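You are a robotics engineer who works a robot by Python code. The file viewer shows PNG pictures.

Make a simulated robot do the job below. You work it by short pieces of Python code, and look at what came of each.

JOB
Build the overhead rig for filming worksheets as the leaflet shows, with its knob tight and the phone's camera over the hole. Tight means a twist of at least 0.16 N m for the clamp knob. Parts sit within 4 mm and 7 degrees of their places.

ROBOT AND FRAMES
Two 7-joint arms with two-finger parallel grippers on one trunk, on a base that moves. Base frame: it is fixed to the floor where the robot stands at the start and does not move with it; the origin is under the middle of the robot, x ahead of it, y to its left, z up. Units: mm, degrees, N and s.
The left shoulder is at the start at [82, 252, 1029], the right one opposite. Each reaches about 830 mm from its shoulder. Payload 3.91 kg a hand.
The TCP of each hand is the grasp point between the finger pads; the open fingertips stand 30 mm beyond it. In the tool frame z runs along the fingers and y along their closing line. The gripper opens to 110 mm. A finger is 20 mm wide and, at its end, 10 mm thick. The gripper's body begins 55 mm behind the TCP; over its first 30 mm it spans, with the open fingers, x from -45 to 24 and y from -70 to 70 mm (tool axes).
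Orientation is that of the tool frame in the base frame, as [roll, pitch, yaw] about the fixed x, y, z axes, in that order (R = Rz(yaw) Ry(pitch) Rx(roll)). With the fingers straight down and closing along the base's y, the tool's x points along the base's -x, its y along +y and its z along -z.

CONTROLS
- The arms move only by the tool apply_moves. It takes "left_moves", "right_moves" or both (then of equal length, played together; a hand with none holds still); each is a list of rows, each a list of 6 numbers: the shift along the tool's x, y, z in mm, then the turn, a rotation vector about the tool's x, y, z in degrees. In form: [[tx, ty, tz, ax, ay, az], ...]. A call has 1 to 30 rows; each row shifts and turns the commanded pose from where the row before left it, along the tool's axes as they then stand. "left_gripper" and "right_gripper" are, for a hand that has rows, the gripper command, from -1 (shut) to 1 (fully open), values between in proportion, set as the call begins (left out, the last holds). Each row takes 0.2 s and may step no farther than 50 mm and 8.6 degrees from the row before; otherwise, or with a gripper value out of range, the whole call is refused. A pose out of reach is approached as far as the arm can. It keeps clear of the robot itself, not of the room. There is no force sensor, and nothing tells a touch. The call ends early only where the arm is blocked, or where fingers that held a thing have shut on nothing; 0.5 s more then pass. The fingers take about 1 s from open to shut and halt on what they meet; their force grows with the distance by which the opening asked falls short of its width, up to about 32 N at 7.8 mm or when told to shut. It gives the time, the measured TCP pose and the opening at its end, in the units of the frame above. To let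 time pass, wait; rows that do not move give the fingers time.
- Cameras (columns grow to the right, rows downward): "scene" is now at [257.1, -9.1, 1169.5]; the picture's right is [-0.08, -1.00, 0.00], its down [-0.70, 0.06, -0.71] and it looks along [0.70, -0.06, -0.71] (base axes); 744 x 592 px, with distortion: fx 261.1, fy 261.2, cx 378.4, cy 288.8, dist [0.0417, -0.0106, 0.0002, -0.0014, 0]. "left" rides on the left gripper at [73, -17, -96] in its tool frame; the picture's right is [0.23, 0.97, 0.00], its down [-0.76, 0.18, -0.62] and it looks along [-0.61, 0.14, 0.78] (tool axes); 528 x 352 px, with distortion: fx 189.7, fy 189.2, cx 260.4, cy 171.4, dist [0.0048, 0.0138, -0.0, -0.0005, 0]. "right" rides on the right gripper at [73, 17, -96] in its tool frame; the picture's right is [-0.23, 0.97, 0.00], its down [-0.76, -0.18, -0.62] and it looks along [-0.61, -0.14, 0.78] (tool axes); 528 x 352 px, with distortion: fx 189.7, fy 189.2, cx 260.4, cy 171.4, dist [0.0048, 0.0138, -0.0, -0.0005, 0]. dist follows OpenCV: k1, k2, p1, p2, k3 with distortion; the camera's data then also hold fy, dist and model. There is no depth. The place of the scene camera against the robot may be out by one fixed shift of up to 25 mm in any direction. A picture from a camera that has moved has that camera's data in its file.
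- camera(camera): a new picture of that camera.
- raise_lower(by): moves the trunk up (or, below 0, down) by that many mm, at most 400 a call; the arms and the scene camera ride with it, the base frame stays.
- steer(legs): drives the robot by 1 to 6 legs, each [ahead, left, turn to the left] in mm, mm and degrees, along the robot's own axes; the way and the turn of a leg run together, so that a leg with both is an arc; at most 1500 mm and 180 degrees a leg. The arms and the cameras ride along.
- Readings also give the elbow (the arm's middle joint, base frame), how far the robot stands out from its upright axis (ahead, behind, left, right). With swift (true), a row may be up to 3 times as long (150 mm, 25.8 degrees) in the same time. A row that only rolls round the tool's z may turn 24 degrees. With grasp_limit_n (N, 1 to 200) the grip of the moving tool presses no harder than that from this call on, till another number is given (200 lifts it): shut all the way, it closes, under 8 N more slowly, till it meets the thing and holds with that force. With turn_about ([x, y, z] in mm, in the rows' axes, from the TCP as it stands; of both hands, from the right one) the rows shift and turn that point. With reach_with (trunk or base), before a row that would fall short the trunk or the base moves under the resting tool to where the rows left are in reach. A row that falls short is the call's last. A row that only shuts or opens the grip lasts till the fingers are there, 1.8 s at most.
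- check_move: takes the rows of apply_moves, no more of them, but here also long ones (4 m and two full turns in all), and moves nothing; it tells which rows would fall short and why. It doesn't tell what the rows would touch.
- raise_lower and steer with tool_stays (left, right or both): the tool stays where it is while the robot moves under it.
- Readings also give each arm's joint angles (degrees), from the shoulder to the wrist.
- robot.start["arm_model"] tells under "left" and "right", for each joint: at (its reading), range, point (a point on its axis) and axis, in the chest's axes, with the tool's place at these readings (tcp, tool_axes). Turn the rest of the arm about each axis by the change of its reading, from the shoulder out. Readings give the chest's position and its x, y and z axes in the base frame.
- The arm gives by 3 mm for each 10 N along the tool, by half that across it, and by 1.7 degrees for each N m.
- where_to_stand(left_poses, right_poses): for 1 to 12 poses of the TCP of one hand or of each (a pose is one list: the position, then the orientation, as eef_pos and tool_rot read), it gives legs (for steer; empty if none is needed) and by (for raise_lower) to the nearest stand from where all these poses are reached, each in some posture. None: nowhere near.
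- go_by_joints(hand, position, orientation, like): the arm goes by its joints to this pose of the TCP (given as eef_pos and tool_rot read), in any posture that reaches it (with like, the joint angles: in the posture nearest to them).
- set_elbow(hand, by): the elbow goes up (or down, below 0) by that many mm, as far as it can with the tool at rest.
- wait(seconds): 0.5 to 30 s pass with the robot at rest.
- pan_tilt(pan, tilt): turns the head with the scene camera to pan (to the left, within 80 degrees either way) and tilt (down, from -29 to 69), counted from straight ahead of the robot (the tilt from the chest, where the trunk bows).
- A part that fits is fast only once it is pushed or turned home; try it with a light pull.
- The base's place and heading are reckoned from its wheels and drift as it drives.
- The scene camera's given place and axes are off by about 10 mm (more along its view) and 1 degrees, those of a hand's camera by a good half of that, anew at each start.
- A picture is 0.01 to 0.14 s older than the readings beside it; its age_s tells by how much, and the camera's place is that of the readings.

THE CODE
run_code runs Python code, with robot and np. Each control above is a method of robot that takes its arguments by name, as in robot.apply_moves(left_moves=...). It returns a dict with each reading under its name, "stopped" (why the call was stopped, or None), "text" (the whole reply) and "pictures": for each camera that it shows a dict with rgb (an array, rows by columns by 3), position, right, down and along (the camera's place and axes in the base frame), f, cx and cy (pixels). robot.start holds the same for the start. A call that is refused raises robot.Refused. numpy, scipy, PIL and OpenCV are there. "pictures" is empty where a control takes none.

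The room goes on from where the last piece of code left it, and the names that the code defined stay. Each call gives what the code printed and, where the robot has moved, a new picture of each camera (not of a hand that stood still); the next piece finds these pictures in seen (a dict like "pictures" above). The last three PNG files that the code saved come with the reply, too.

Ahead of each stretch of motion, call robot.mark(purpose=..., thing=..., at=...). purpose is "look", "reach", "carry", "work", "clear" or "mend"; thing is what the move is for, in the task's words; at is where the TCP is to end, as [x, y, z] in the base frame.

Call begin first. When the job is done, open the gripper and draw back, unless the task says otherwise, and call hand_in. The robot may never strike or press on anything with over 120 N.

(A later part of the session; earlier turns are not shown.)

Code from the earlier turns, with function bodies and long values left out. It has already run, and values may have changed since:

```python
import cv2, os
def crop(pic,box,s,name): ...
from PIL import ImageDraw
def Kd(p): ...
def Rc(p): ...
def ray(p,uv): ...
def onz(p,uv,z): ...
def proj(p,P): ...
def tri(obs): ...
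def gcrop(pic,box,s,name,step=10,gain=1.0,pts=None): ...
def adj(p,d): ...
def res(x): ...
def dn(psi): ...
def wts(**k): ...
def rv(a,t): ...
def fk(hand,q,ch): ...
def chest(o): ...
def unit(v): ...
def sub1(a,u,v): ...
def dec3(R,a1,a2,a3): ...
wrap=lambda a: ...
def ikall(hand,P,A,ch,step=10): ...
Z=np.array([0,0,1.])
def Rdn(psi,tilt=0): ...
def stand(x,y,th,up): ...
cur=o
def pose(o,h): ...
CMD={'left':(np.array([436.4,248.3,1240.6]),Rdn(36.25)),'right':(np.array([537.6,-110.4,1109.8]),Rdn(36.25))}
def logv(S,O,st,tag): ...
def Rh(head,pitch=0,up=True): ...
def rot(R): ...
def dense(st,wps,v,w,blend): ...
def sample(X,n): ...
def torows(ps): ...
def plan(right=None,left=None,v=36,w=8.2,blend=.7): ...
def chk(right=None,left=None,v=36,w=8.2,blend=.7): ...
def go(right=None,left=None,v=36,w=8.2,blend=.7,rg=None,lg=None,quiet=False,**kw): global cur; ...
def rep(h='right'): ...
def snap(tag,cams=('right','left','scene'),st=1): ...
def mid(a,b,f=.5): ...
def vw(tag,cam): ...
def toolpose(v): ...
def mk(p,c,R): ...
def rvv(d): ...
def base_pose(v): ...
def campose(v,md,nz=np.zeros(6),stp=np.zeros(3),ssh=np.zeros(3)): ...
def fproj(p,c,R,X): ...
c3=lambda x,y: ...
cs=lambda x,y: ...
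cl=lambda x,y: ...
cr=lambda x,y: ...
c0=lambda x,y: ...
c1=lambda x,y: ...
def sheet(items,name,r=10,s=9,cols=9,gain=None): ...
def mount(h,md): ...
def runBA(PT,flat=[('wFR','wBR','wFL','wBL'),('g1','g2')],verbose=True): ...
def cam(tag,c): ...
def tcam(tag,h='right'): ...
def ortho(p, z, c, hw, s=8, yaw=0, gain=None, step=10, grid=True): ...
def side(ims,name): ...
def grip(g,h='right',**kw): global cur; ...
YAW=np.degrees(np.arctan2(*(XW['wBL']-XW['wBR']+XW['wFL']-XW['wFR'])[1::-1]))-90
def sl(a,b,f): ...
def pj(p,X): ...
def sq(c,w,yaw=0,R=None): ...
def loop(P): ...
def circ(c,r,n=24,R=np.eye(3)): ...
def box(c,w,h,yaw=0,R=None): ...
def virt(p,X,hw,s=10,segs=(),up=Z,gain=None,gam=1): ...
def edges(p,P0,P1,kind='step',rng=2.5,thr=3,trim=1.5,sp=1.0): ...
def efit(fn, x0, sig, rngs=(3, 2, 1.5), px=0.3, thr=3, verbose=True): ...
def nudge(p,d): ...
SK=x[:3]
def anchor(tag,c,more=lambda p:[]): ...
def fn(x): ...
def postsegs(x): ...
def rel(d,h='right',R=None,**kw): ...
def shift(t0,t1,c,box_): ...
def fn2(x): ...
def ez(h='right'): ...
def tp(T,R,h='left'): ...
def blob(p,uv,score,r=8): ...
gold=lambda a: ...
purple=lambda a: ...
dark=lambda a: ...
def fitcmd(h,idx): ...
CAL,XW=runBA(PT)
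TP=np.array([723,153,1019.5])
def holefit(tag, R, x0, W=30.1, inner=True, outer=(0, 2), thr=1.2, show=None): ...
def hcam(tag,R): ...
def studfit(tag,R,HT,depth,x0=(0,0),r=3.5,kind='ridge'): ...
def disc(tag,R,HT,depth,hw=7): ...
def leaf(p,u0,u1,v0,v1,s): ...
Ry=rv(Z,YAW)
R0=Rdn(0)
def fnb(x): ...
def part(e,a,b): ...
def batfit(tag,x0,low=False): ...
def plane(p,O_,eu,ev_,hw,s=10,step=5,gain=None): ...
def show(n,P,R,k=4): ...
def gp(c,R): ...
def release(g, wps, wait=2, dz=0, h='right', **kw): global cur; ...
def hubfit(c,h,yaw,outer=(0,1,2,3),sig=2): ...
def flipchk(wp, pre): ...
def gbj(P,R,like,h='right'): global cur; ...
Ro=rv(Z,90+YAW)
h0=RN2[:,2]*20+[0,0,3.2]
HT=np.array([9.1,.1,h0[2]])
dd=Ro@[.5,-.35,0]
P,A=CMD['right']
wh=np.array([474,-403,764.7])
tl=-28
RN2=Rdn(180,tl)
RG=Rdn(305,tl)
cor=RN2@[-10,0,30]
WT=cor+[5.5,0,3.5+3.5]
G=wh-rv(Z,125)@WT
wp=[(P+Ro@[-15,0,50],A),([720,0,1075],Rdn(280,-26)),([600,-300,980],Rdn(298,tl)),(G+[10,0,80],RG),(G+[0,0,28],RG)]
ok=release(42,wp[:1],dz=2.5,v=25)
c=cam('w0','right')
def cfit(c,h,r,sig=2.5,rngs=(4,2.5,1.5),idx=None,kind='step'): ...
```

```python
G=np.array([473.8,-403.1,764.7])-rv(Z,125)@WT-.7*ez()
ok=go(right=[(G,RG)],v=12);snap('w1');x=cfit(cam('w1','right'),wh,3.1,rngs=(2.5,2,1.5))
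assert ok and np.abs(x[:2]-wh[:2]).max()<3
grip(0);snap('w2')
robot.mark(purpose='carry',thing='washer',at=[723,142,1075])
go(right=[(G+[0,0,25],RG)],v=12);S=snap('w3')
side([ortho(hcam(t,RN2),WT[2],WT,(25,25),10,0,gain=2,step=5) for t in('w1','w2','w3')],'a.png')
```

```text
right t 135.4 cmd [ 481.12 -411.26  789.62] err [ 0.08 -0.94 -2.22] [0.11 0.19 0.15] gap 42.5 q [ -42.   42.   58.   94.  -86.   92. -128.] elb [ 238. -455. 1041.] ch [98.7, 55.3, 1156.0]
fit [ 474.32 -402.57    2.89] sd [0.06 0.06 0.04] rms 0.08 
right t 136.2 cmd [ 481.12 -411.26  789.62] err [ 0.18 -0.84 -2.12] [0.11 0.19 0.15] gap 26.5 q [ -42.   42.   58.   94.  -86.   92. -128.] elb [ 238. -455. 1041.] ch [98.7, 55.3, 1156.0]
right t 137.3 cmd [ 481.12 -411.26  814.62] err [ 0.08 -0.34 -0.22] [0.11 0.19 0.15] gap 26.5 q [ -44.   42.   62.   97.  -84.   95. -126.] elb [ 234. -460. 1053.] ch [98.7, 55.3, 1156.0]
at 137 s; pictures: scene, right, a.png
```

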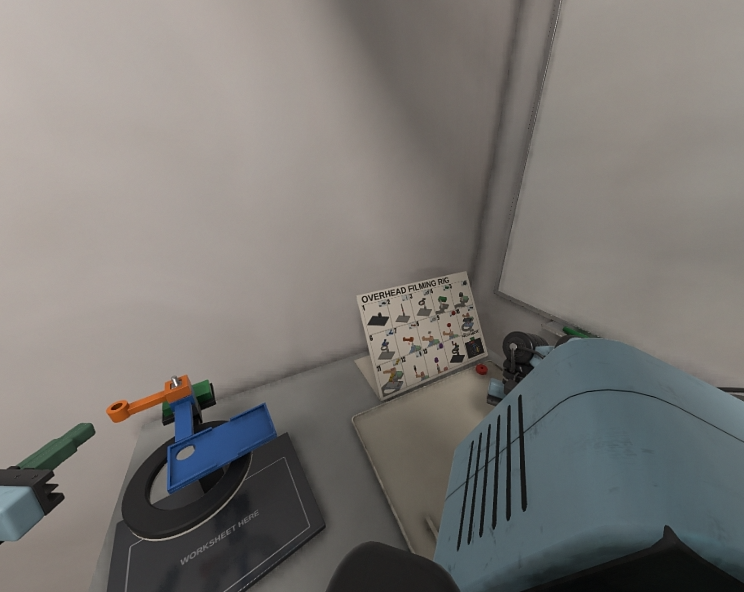

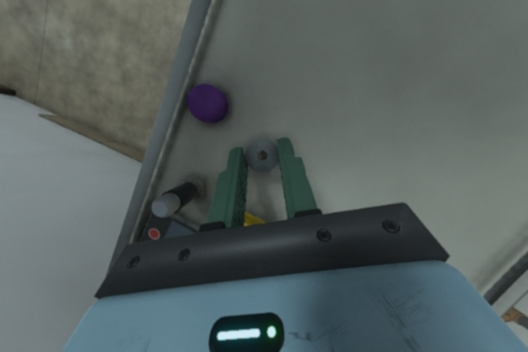

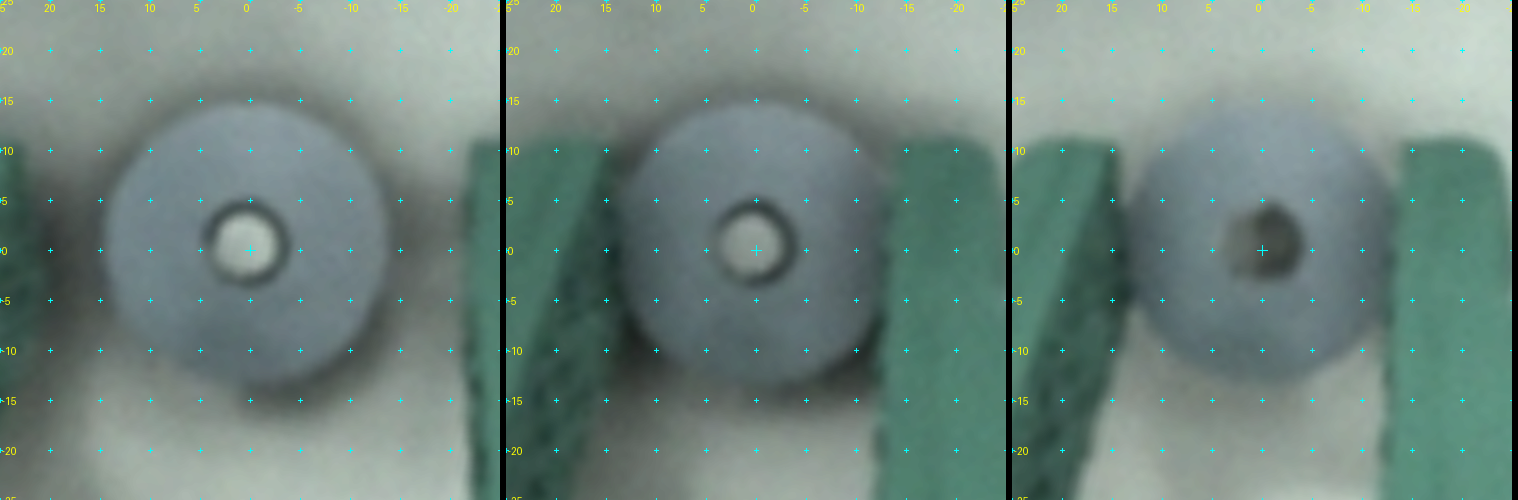

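```python
HT=WT+[.7,0,1.2];RO=Rdn(270+YAW,tl)
STc=np.array([722.2,153.4,1039.3])
Pp=STc+[0,0,9.5]-Ro@HT
go(right=[(G+[25,10,110],RG),([690,-80,1075],Rdn(285,tl)),(Pp+[0,-50,18],RO),(Pp,RO)]);S=snap('w4')
c=hcam('w4',RN2)
side([ortho(c,HT[2]-k,HT,(17,17),14,0,step=5) for k in(0,9)],'a.png')
side([virt(cam('w4',k),TP+[0,0,20],(35,30),10,[loop(circ(TP+[-1,0,28],14))]) for k in('left','scene')],'b.png')
```

```text
right t 142.1 cmd [ 723.49  142.02 1071.78] err [ 1.11  0.28 -1.88] [-0.11  0.08 -0.1 ] gap 26.5 q [-47. 126.  80.  83. -66.  71. -33.] elb [ 581. -215. 1209.] ch [97.9, 56.5, 1157.8]
at 142 s; pictures: scene, right, a.png, b.png
```

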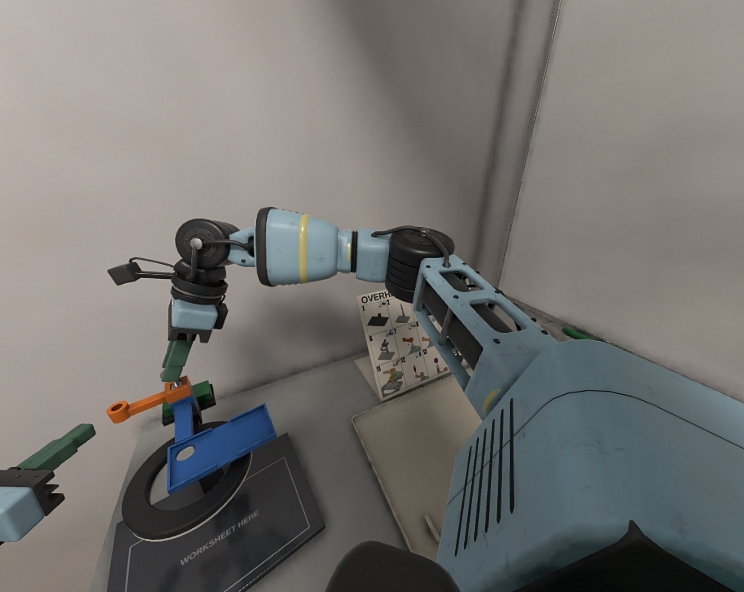

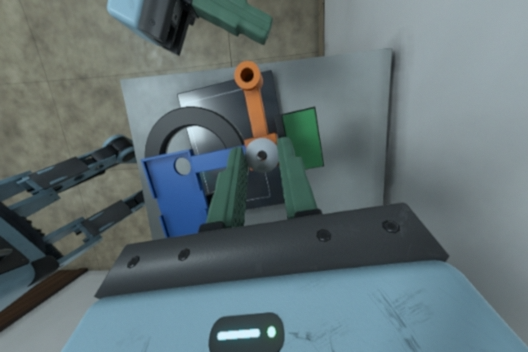

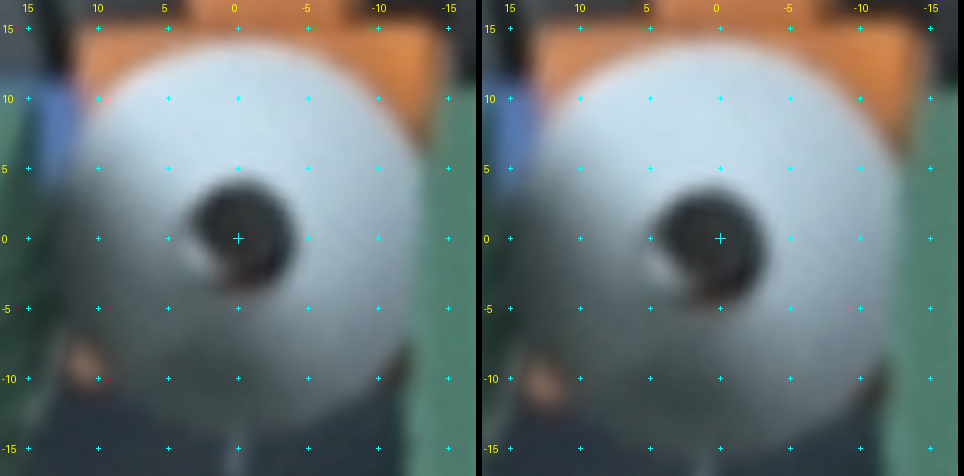

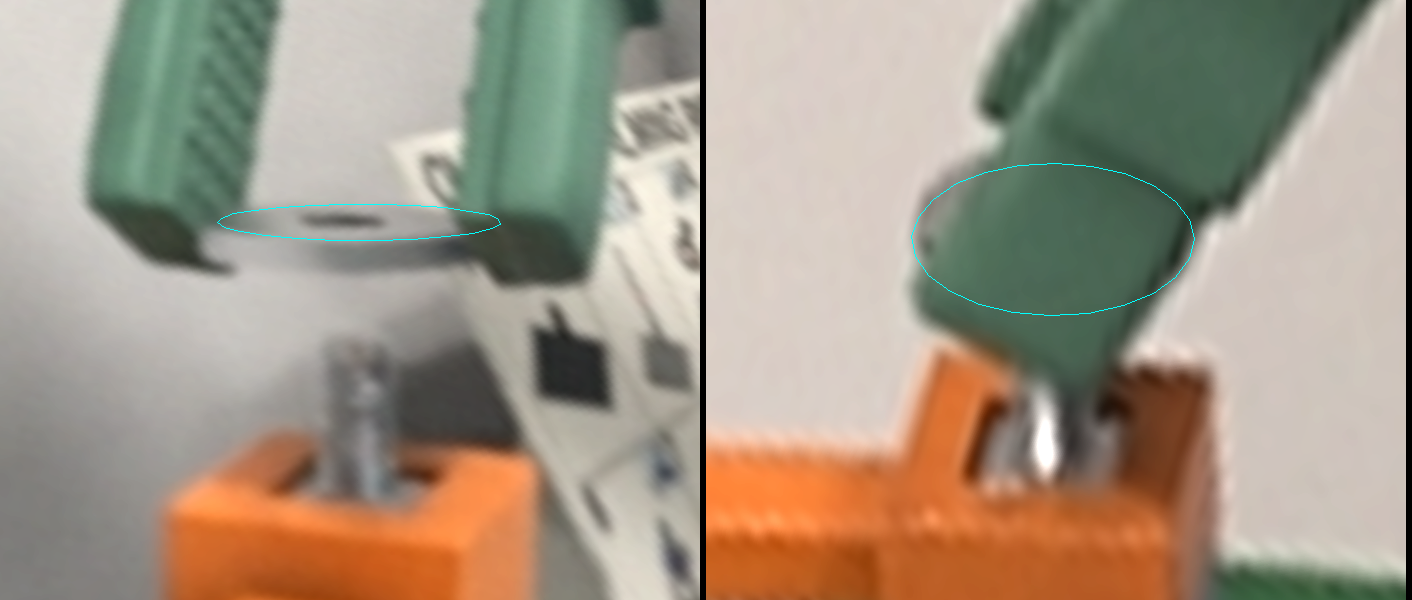

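```python
ST=np.array([722,153,1036.5])
def oalign(cA,cB,z,c_,hw,yaw=YAW,s=6):
    # shift of a flat patch in B against A, in the yawed frame (mm)
    f=lambda c:np.array(ortho(c,z,c_,hw,s,yaw,gain=1,grid=False)).astype(np.float32)
    a,b=f(cA),f(cB);a=a[...,0]-a[...,2];b=b[...,0]-b[...,2]
    cc,W=cv2.findTransformECC(a,b,np.eye(2,3,dtype=np.float32),cv2.MOTION_TRANSLATION,(3,200,1e-7),None,5)
    return np.array([-W[1,2],-W[0,2]])/s,round(cc,3)
print(oalign(cam('o7','right'),cam('w4','right'),1020,ST+Ry@[0,70,0],(9,9)),oalign(cam('o7','right'),cam('w4','right'),1012,ST+Ry@[0,40,0],(14,12)))
side([ortho(cam(t,'right'),z,ST+Ry@[0,30,0],(55,25),8,YAW+90,step=10) for t,z in(('o7',1036.5),('o7',1021),('w4',1021))],'a.png')
T,A=base_pose(vw('w4','right'));print('washer',Ry.T@(T+A@RN2.T@HT-ST))
```

```text
(array([-0.08,  0.88], dtype=float32), 0.985) (array([-0.13,  3.26], dtype=float32), 1.0)
washer [ 1.38  1.02 10.7 ]
at 142 s; pictures: a.png
```

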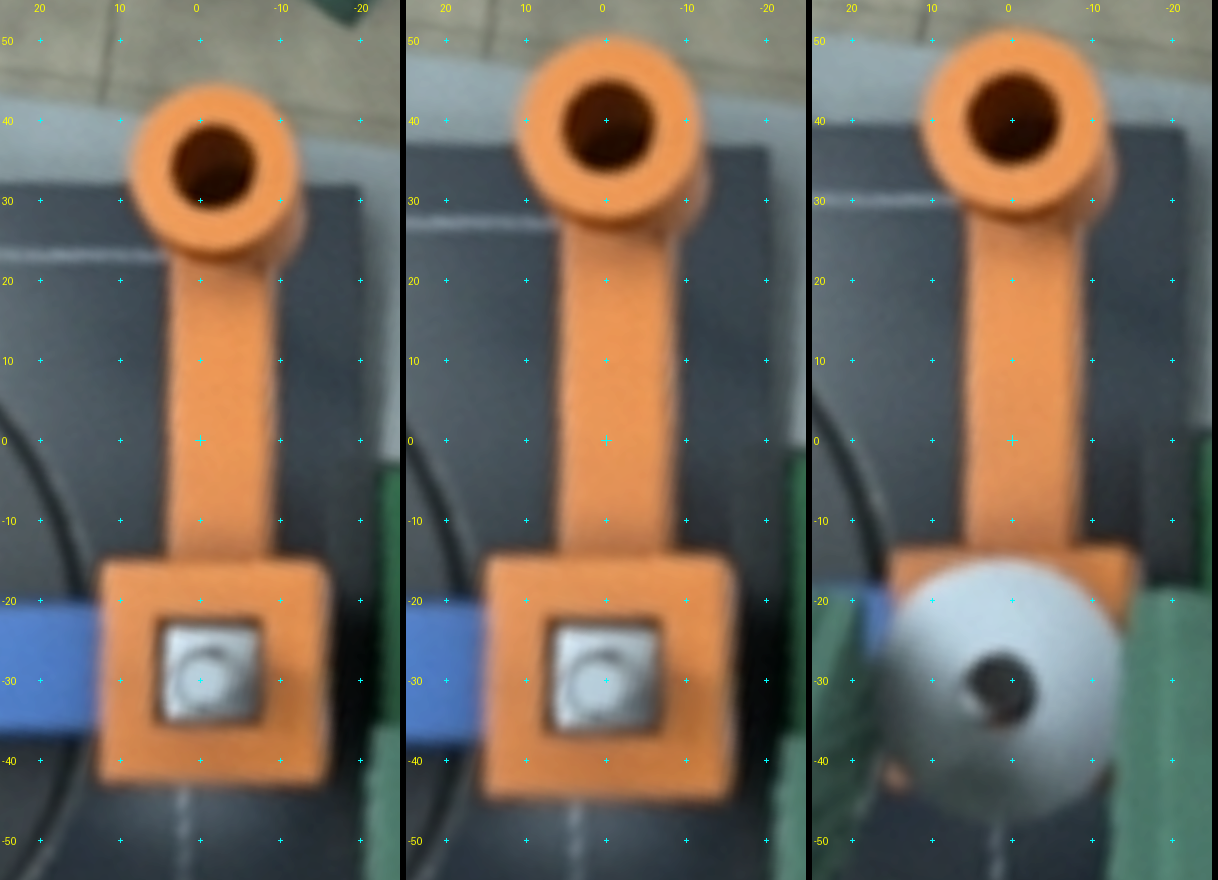

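```python
rel(Ry@[-1.5,-.2,-6],v=3);S=snap('w5')
def woff(tag):
    d,cc=oalign(cam('o7','right'),cam(tag,'right'),1020,ST+Ry@[0,70,0],(9,9));T,A=base_pose(vw(tag,'right'));w=Ry.T@(T+A@RN2.T@HT-ST);e=np.array([d[0],d[1]-.1])-w[:2];print('stud-washer',e,'h',w[2],cc);return e
e=woff('w5')
side([virt(cam('w5','left'),TP+[0,0,20],(35,30),10),ortho(hcam('w5',RN2),HT[2],HT,(17,17),17,0,step=5)],'b.png')
```

```text
right t 143.0 cmd [ 722.02  141.65 1065.78] err [ 1.48 -1.55 -0.58] [-0.1  -0.01 -0.04] gap 26.5 q [-48. 126.  79.  84. -66.  70. -33.] elb [ 580. -216. 1205.] ch [98.0, 56.5, 1157.8]
stud-washer [0.39 0.83] h 6.144018746258553 0.998
at 143 s; pictures: scene, right, b.png
```

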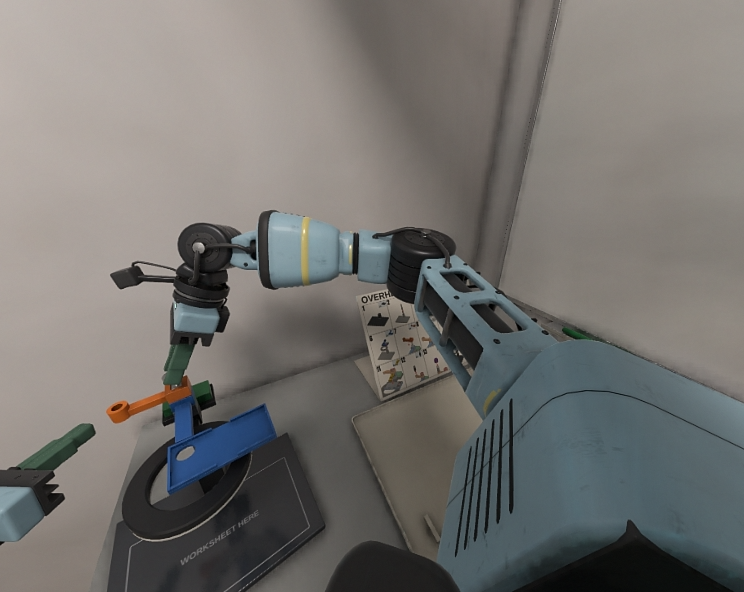

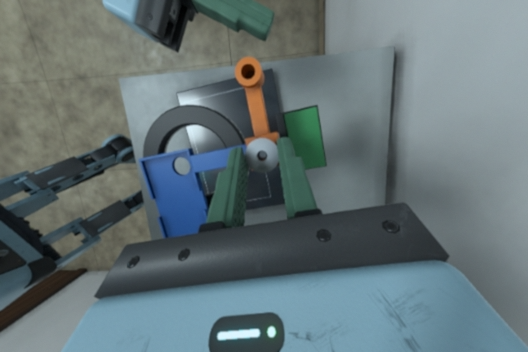

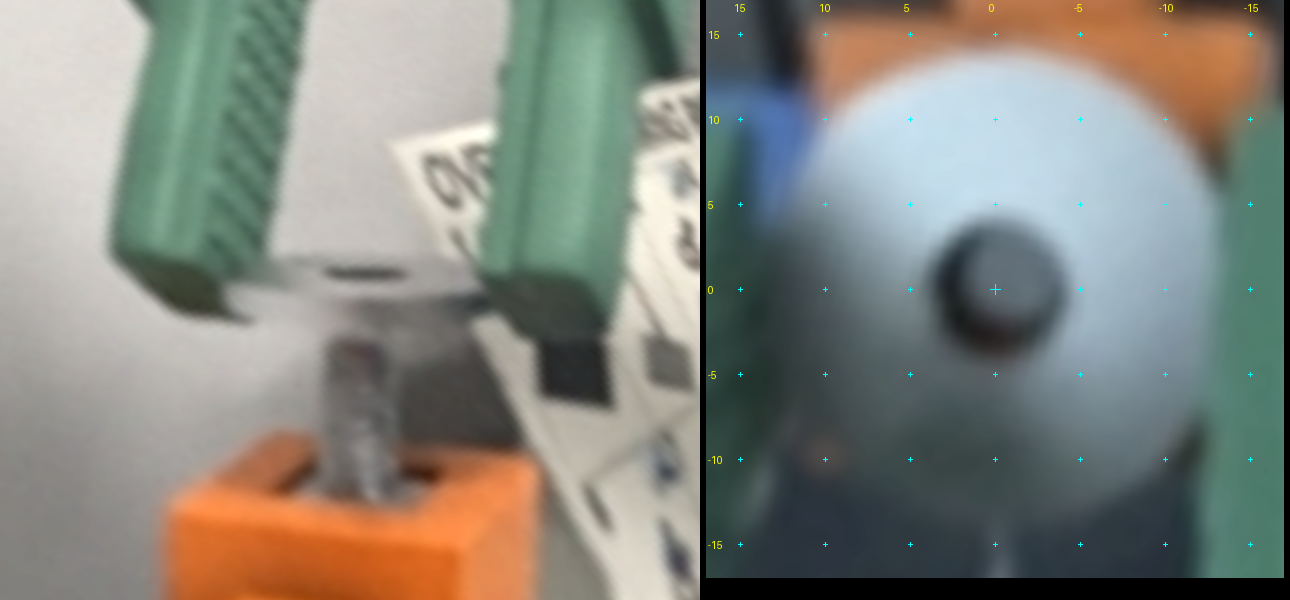

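```python
P,A=CMD['right'];dd=Ry@[.2,.55,0]
ok=go(right=[(P+dd+[0,0,-1.5],A),(P+dd+[0,0,-7],A)],v=2.4,blend=0);print(ez());S=snap('w6');woff('w6')
side([virt(cam('w6','left'),TP+[0,0,20],(35,30),10),ortho(hcam('w6',RN2),HT[2],HT,(17,17),17,0,step=5)],'b.png')
```

```text
right t 143.9 cmd [ 722.15  142.22 1058.78] err [-0.05  0.78 -0.28] [-0.11  0.08  0.  ] gap 26.5 q [-48. 126.  79.  84. -66.  69. -33.] elb [ 582. -211. 1204.] ch [98.0, 56.5, 1157.8]
[ 0.12  1.18 -0.46]
stud-washer [ 0.19 -0.58] h -1.164201062103757 0.99
at 144 s; pictures: scene, right, b.png
```

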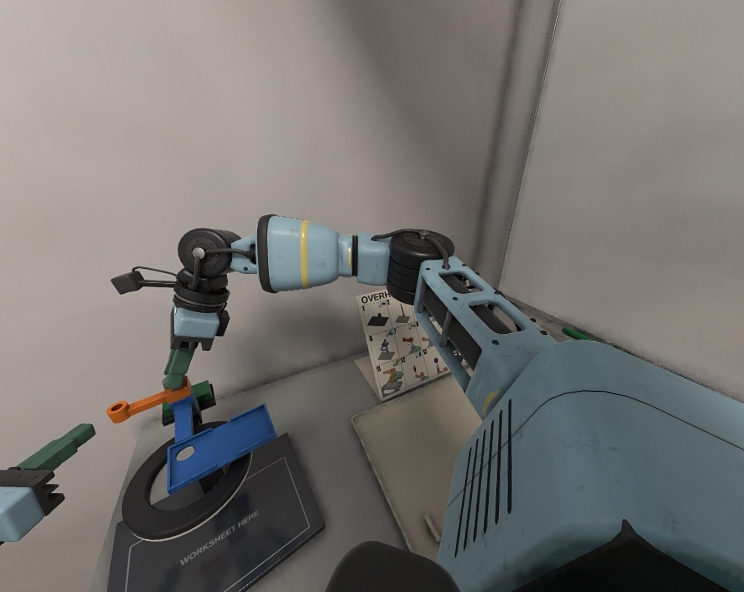

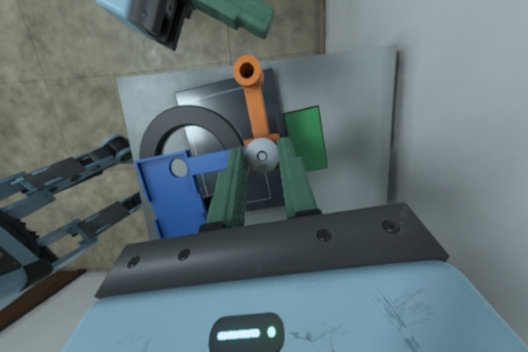

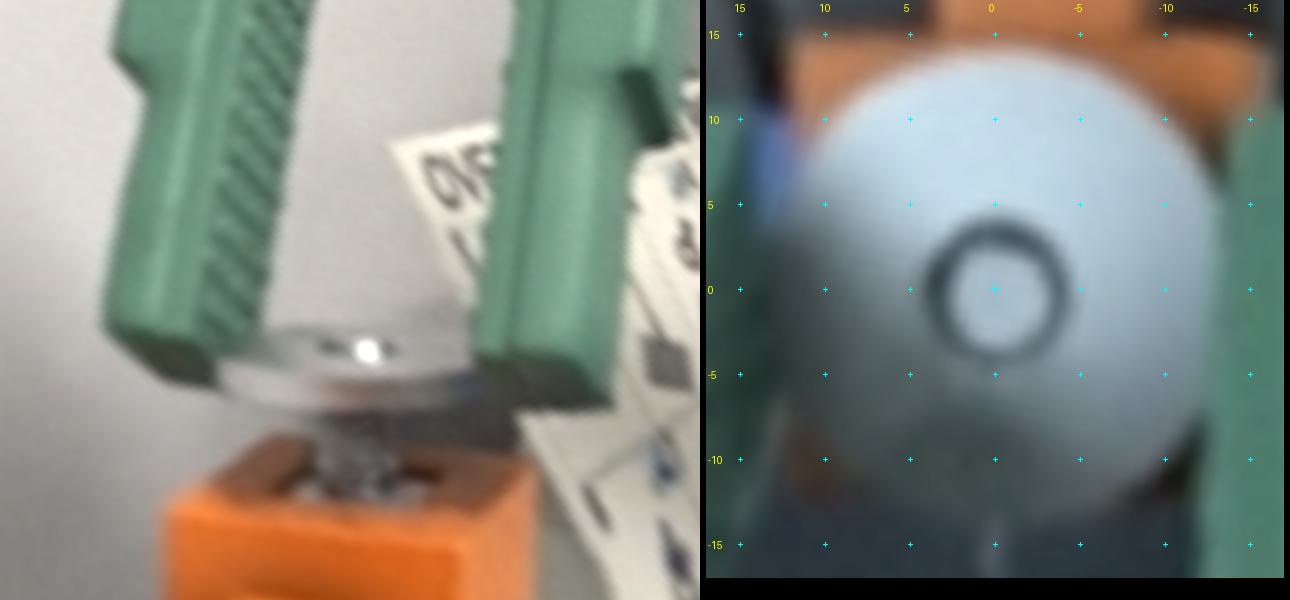

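```python
ok=rel(Ry@[0,-.3,-8.3],v=3);print(ez());snap('w7')
P,A=CMD['right']
robot.mark(purpose='clear',thing='washer',at=[724,127,1095])
ok=release(42,[(P+Ro@[-12,0,45],A)],wait=3,v=22);S=snap('w8')
side([virt(cam(t,k),TP+[0,0,10],(30,25),8) for t,k in(('w7','left'),('w8','left'),('w8','scene'))],'b.png')
kn=np.array([684.3,-567,772.9])
for ps in(291,336):
    RG=Rdn(ps);G=np.array([kn[0],kn[1],792.5])
    wp=[([715,0,1085],Rdn(280,-22)),([650,-400,960],Rdn(ps-5,-5)),(G+[-5,0,90],RG),(G+[0,0,32],RG)]
    chk(right=wp+[(G,RG)])
    print([(np.round(t[1]),np.round(t[2])) for t in ikall('right',G,RG,chest(cur),20) if t[1][5]>0 and t[1][1]<90 and t[2][2]<1090])
```

```text
right t 144.8 cmd [ 722.19  141.92 1050.48] err [1.61 0.18 1.22] [ 0.23 -0.24  0.01] gap 26.5 q [-49. 126.  78.  85. -66.  68. -33.] elb [ 583. -217. 1201.] ch [97.6, 56.5, 1157.9]
[1.49 0.48 1.17]
right t 146.8 cmd [ 723.54  130.   1095.48] err [-0.94  1.3   0.92] [-0.12  0.16  0.15] gap 42.5 q [-44. 126.  79.  84. -64.  73. -33.] elb [ 579. -221. 1225.] ch [98.0, 56.5, 1157.8]
25 every row is in reach
[(array([ -17.,   77.,   22.,   37.,  -79.,   70., -137.]), array([ 436., -413., 1083.])), (array([  -7.,   72.,   32.,   37.,  -98.,   76., -137.]), array([ 429., -411., 1059.])), (array([   3.,   67.,   41.,   37., -116.,   83., -139.]), array([ 429., -402., 1035.])), (array([  13.,   62.,   51.,   37., -135.,   88., -143.]), array([ 435., -388., 1015.])), (array([  24.,   59.,   61.,   37., -154.,   92., -148.]), array([ 446., -371., 1000.])), (array([  55.,   55.,   92.,   37.,  149.,   91., -167.]), array([ 498., -321., 1004.])), (array([  66.,   56.,  103.,   37.,  130.,   87., -172.]), array([ 515., -312., 1020.]))]
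25 right hand would fall short: row 22, 23, 24, 25 (row 22: joint 7 at its end (1 is at the shoulder); short by 8.0 mm and 0.0 degrees; another posture of the arm reaches the last pose; with reach_with the robot looks for a place from which the rows are in reach)
[(array([ 76.,  58., 113.,  37., 111.,  81., 140.]), array([ 527., -308., 1042.])), (array([ 66.,  56., 103.,  37., 130.,  87., 143.]), array([ 515., -312., 1020.])), (array([ 87.,  60., 123.,  37.,  93.,  75., 139.]), array([ 534., -310., 1066.])), (array([ 55.,  55.,  92.,  37., 149.,  91., 148.]), array([ 498., -321., 1004.])), (array([ 97.,  64., 133.,  37.,  73.,  68., 139.]), array([ 535., -319., 1089.])), (array([  24.,   59.,   61.,   37., -154.,   92.,  167.]), array([ 446., -371., 1000.]))]
at 147 s; pictures: scene, right, b.png
```

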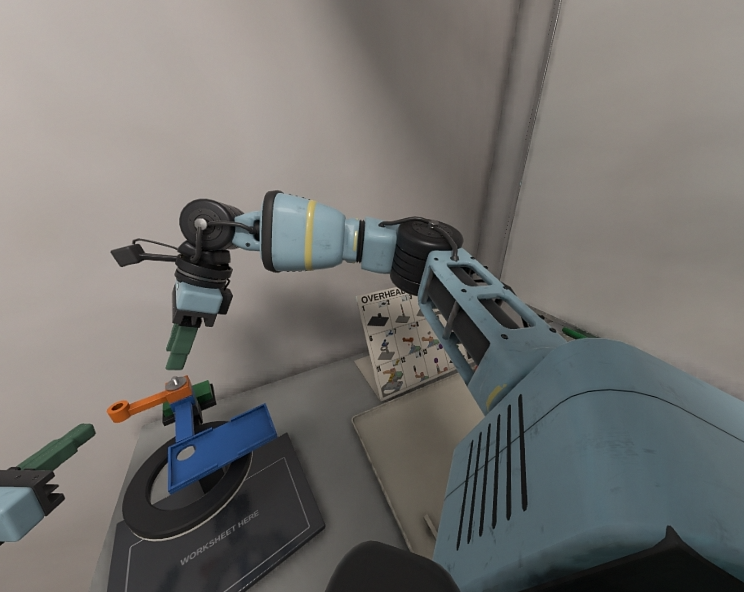

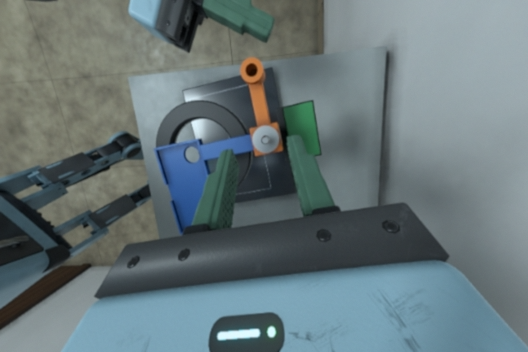

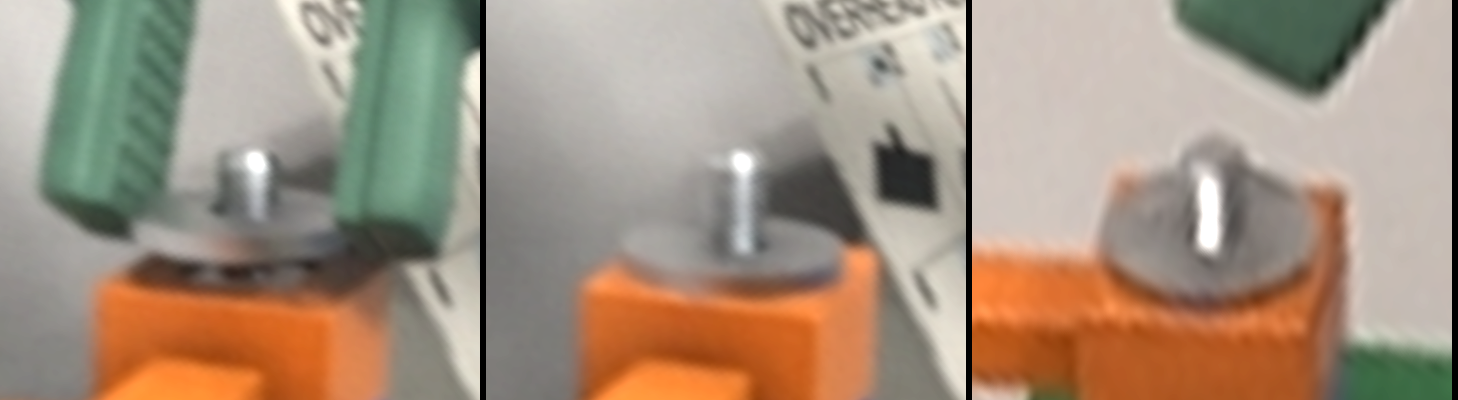

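```python
print(shift('p0','p1','right',(20,0,200,90)))
ps=291;RG=Rdn(ps);G=np.array([kn[0],kn[1],793.5])
wp=[([715,0,1085],Rdn(280,-22)),([650,-400,960],Rdn(ps-5,-5)),(G+[-5,0,90],RG),(G+[0,0,30],RG)]
robot.mark(purpose='reach',thing='clamp knob',at=[float(v) for v in G])
go(right=wp,rg=44);S=snap('n0');c=cam('n0','right')
def octa(c_,af,yaw): return circ(np.array(c_,float),af/2/np.cos(np.pi/8),8,rv(Z,yaw+22.5))
x=cfit(c,kn,3.9,rngs=(3,2,1.5))
side([ortho(c,kn[2],kn,(35,35),8,21,gain=2),ortho(cam('r3','right'),kn[2],kn,(35,35),8,21,gain=2)],'a.png')
```

```text
(array([ 0.42, -0.16]), 0.993)
right t 152.0 cmd [ 684.3 -567.   823.5] err [ 0.3 -0.9 -0.3] [ 0.09  0.04 -0.1 ] gap 42.5 q [ -29.   76.   41.   42.  -85.   74. -134.] elb [ 425. -422. 1092.] ch [99.3, 55.3, 1157.6]
fit [ 685.04 -570.45    3.97] sd [0.08 0.08 0.05] rms 0.09
at 152 s; pictures: scene, right, a.png
```

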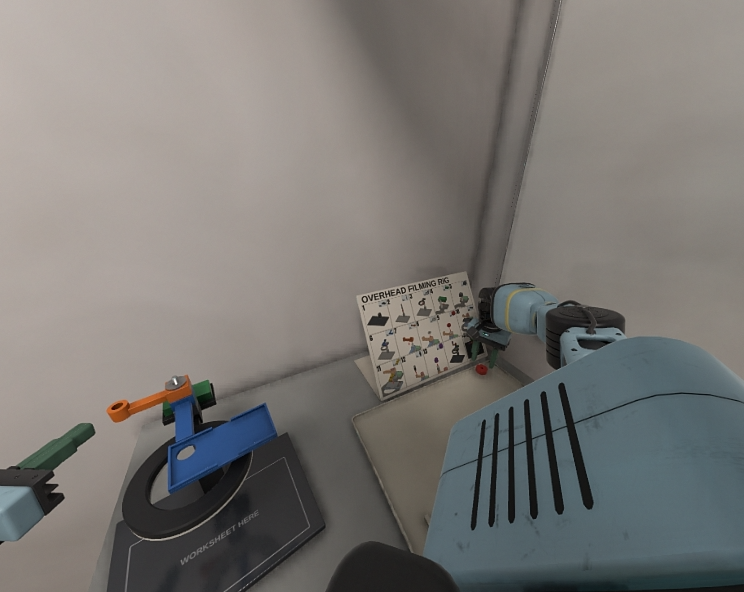

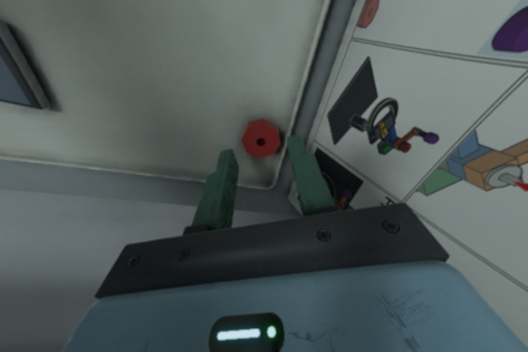

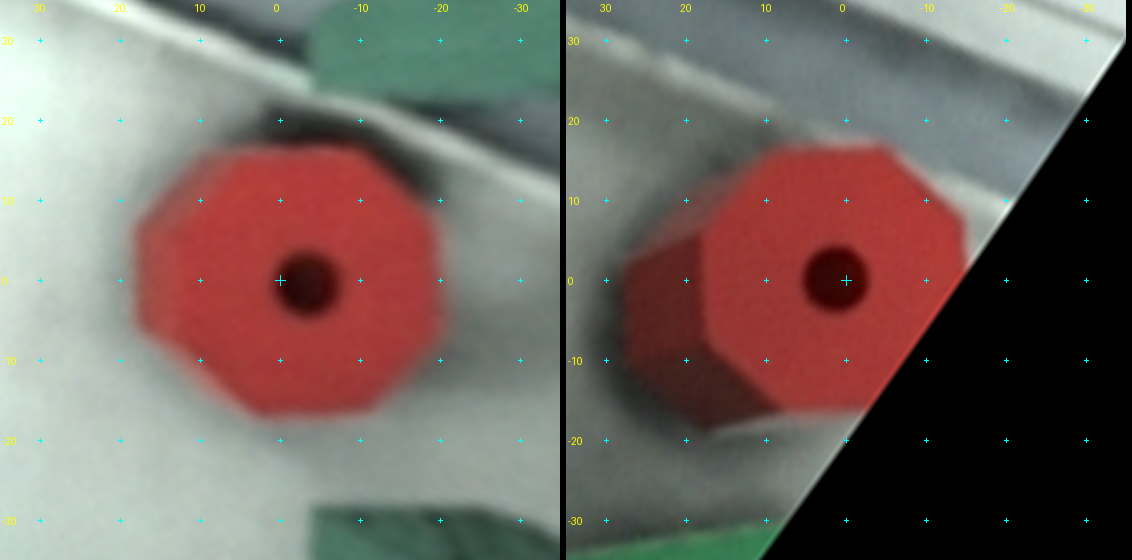

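```python
kn=np.array([685.0,-570.3,772.9]);RG=Rdn(292.3);G=np.array([kn[0],kn[1],793.6])-.5*ez()
ok=go(right=[(G,RG)],v=12);snap('n1')
def knobfit(tag,x0,sides=(0,2,3,4,6,7),zs=1.0):
    c=hcam(tag,R0)
    def fn(x):
        T=loop(octa(x[:3],x[4],x[3]));B=loop(octa(x[:3]-[0,0,x[6]],x[4],x[3]))
        return [(c,*e,'step') for e in loop(circ(x[:3],x[5],16))+[T[i] for i in(0,6,7)]+[B[i] for i in(2,3,4)]]
    x=efit(fn,[*x0,0,33.2,4,18.5],[2,2,zs,2,.5,.3,1.5],thr=2)
    side([virt(c,x[:3],(30,25),12,[loop(octa(x[:3],x[4],x[3]))+loop(circ(x[:3],x[5],16)),loop(octa(x[:3]-[0,0,x[6]],x[4],x[3]))])],'a.png');return x
xk=knobfit('n1',[0,0,-20.7])
print(tri([(cam(t,'right'),blob(cam(t,'right'),pj(cam(t,'right'),kn)[0],dark,8)) for t in('n0','n1')]))
print(tri([(cam(t,'right'),blob(cam(t,'right'),pj(cam(t,'right'),XW['knob'])[0],dark,9)) for t in('r1','r3','b0','b1')]))
```

```text
right t 152.9 cmd [ 684.62 -569.85  793.6 ] err [ 0.08 -1.45 -1.4 ] [ 0.19  0.08 -0.2 ] gap 42.5 q [ -13.   77.   20.   35.  -80.   71. -140.] elb [ 439. -411. 1080.] ch [99.4, 55.3, 1157.6]
fit [  0.05  -0.01 -20.32   1.16  33.44   4.13  19.57] sd [0.65 0.15 0.93 0.68 0.3  0.08 0.47] rms 0.61 [(1, 0.1), (1, 0.3), (1, 0.0), (1, 0.1), (1, 0.1), (1, 0.1), (1, 0.0), (1, -0.2), (1, -0.0), (1, -0.1), (1, -0.1), (1, -0.1), (1, -0.2), (1, 0.0), (1, -0.1), (1, 0.1), (12, -0.0), (13, -0.2), (14, 0.0), (14, -0.8), (13, 0.1), (5, 1.7)]
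(array([ 684.59, -569.17,  775.03]), [array([-0.2,  0. ]), array([ 0.2, -0. ])])
(array([ 684.37, -566.4 ,  771.22]), [array([ 0.1, -0.8]), array([1.1, 0.9]), array([0.2, 0.2]), array([-1.3, -0.1])])
at 153 s; pictures: scene, right, a.png
```

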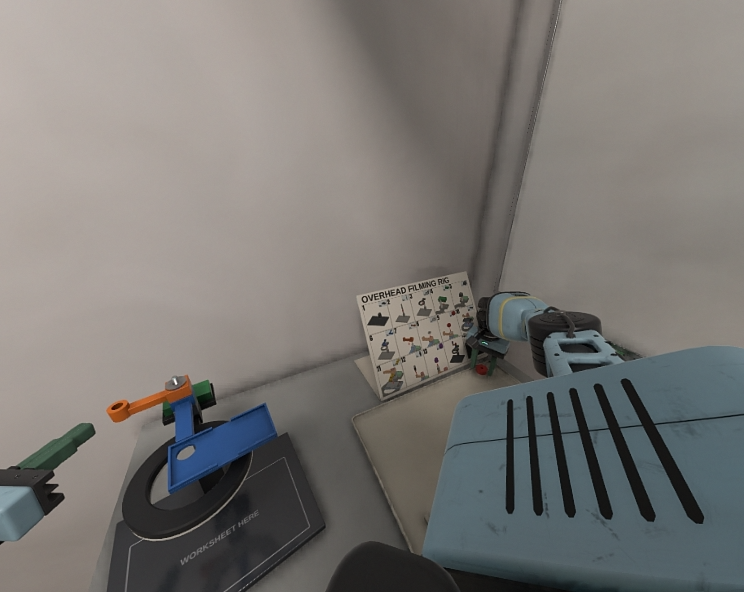

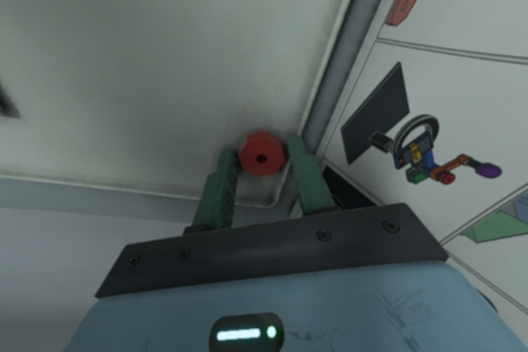

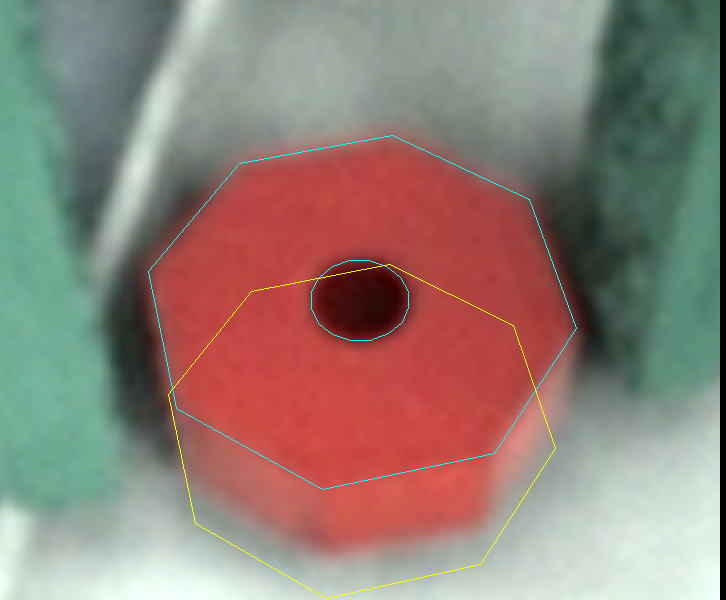

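```python
grip(0);snap('n2');print(shift('n1','n2','right',(100,170,200,215)),shift('n1','n2','right',(250,148,274,170)))
Pp=np.array([722.0,153.5,1083]);RK=Rdn(410)
wp=[(G+[-3,0,60],RG),([640,-400,960],Rdn(305)),([680,-50,1085],Rdn(375)),(Pp+[-5,-45,15],RK),(Pp,RK)]
chk(right=wp+[(Pp-[0,0,20],RK)])
def chkw(w):
    ps=[CMD['right']]+[(np.array(p,float),R) for p,R in w]
    try: print(len(w),robot.check_move(right_moves=torows(ps))['text'][:300])
    except robot.Refused as e: print('REF',e)
chkw(wp+[(Pp-[0,0,15],Rdn(410-a)) for a in(0,100,200,300,315,330)])
```

```text
right t 153.5 cmd [ 684.62 -569.85  793.6 ] err [-0.02 -1.45 -1.2 ] [ 0.05  0.13 -0.1 ] gap 32.2 q [ -13.   77.   20.   35.  -80.   71. -139.] elb [ 439. -411. 1080.] ch [99.2, 55.3, 1157.6]
(array([7.26, 0.49]), 0.983) (array([-0.08, -0.24]), 0.988)
26 every row is in reach
11 every row is in reach
at 154 s; pictures: scene, right
```

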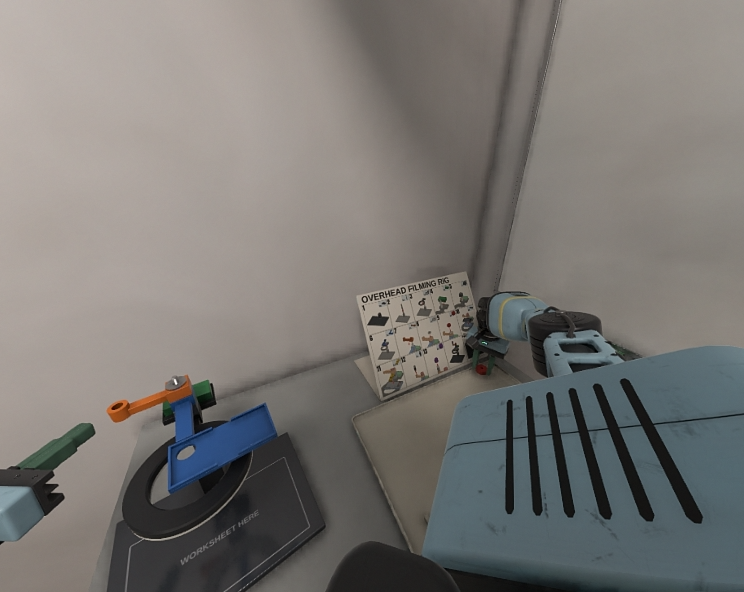

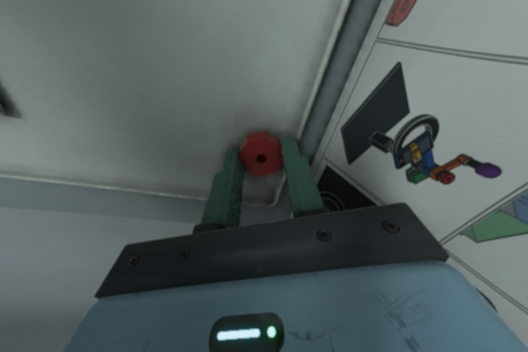

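```python
robot.mark(purpose='carry',thing='clamp knob',at=[float(v) for v in Pp])
go(right=wp);S=snap('n3')
side([virt(cam('n3',k),ST+[0,0,5],(26,32),10) for k in('left','scene','right')],'b.png')
```

```text
right t 159.2 cmd [ 722.   153.5 1083. ] err [ 1.7 -0.2  1. ] [-0.05 -0.22 -0.3 ] gap 32.2 q [ -47.  143.   82.   70.  -78.   97. -161.] elb [ 585. -120. 1231.] ch [99.1, 55.1, 1157.7]
at 159 s; pictures: scene, right, b.png
```

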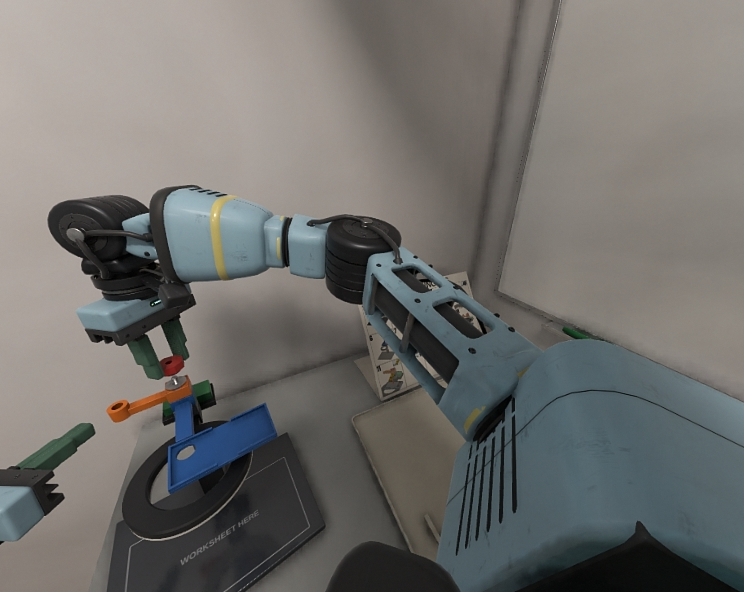

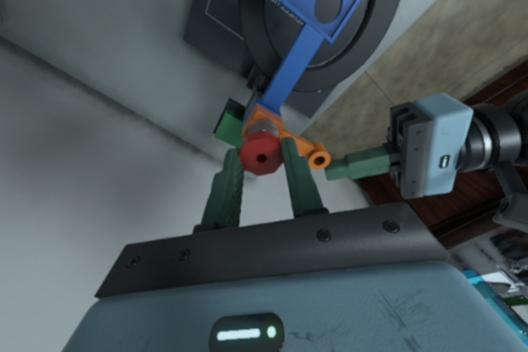

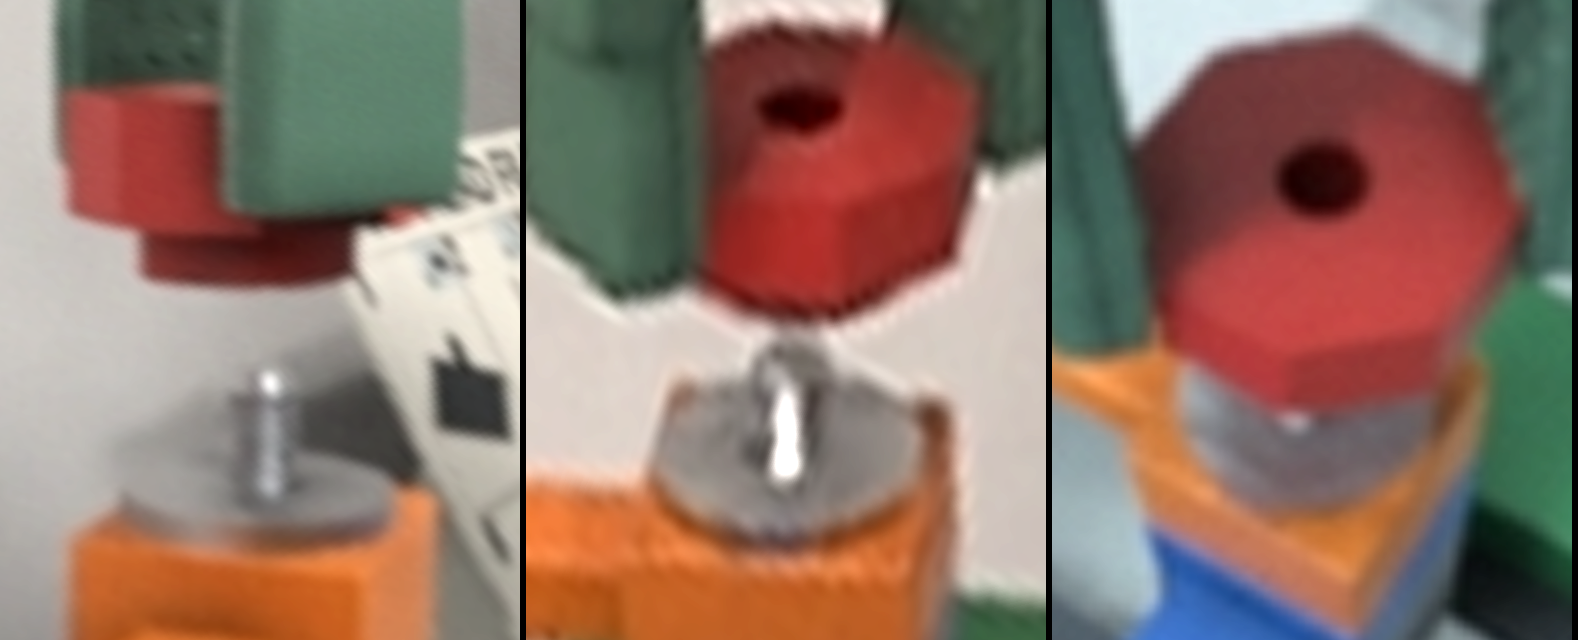

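```python
rel([-2.2,.5,-7],v=3);S=snap('n4')
def vgrid(im,s):
    d=ImageDraw.Draw(im)
    for x in range(-25,26,5):
        for y in range(-40,41,5):
            X,Y=im.width/2+x*s,im.height/2+y*s;k=6 if x==0 else 2;d.line([X,Y-k,X,Y+k],fill=(0,255,255));d.line([X-2,Y,X+2,Y],fill=(0,255,255))
    return im
side([vgrid(virt(cam('n4',k),ST+[0,0,0],(22,30),16),16) for k in('left','scene')],'b.png')
```

```text
right t 160.1 cmd [ 719.8  154.  1076. ] err [ 0.6 -0.8 -0.6] [-0.13 -0.15 -0.3 ] gap 32.2 q [ -47.  143.   81.   71.  -78.   96. -160.] elb [ 587. -123. 1227.] ch [99.2, 55.3, 1157.6]
at 160 s; pictures: scene, right, b.png
```

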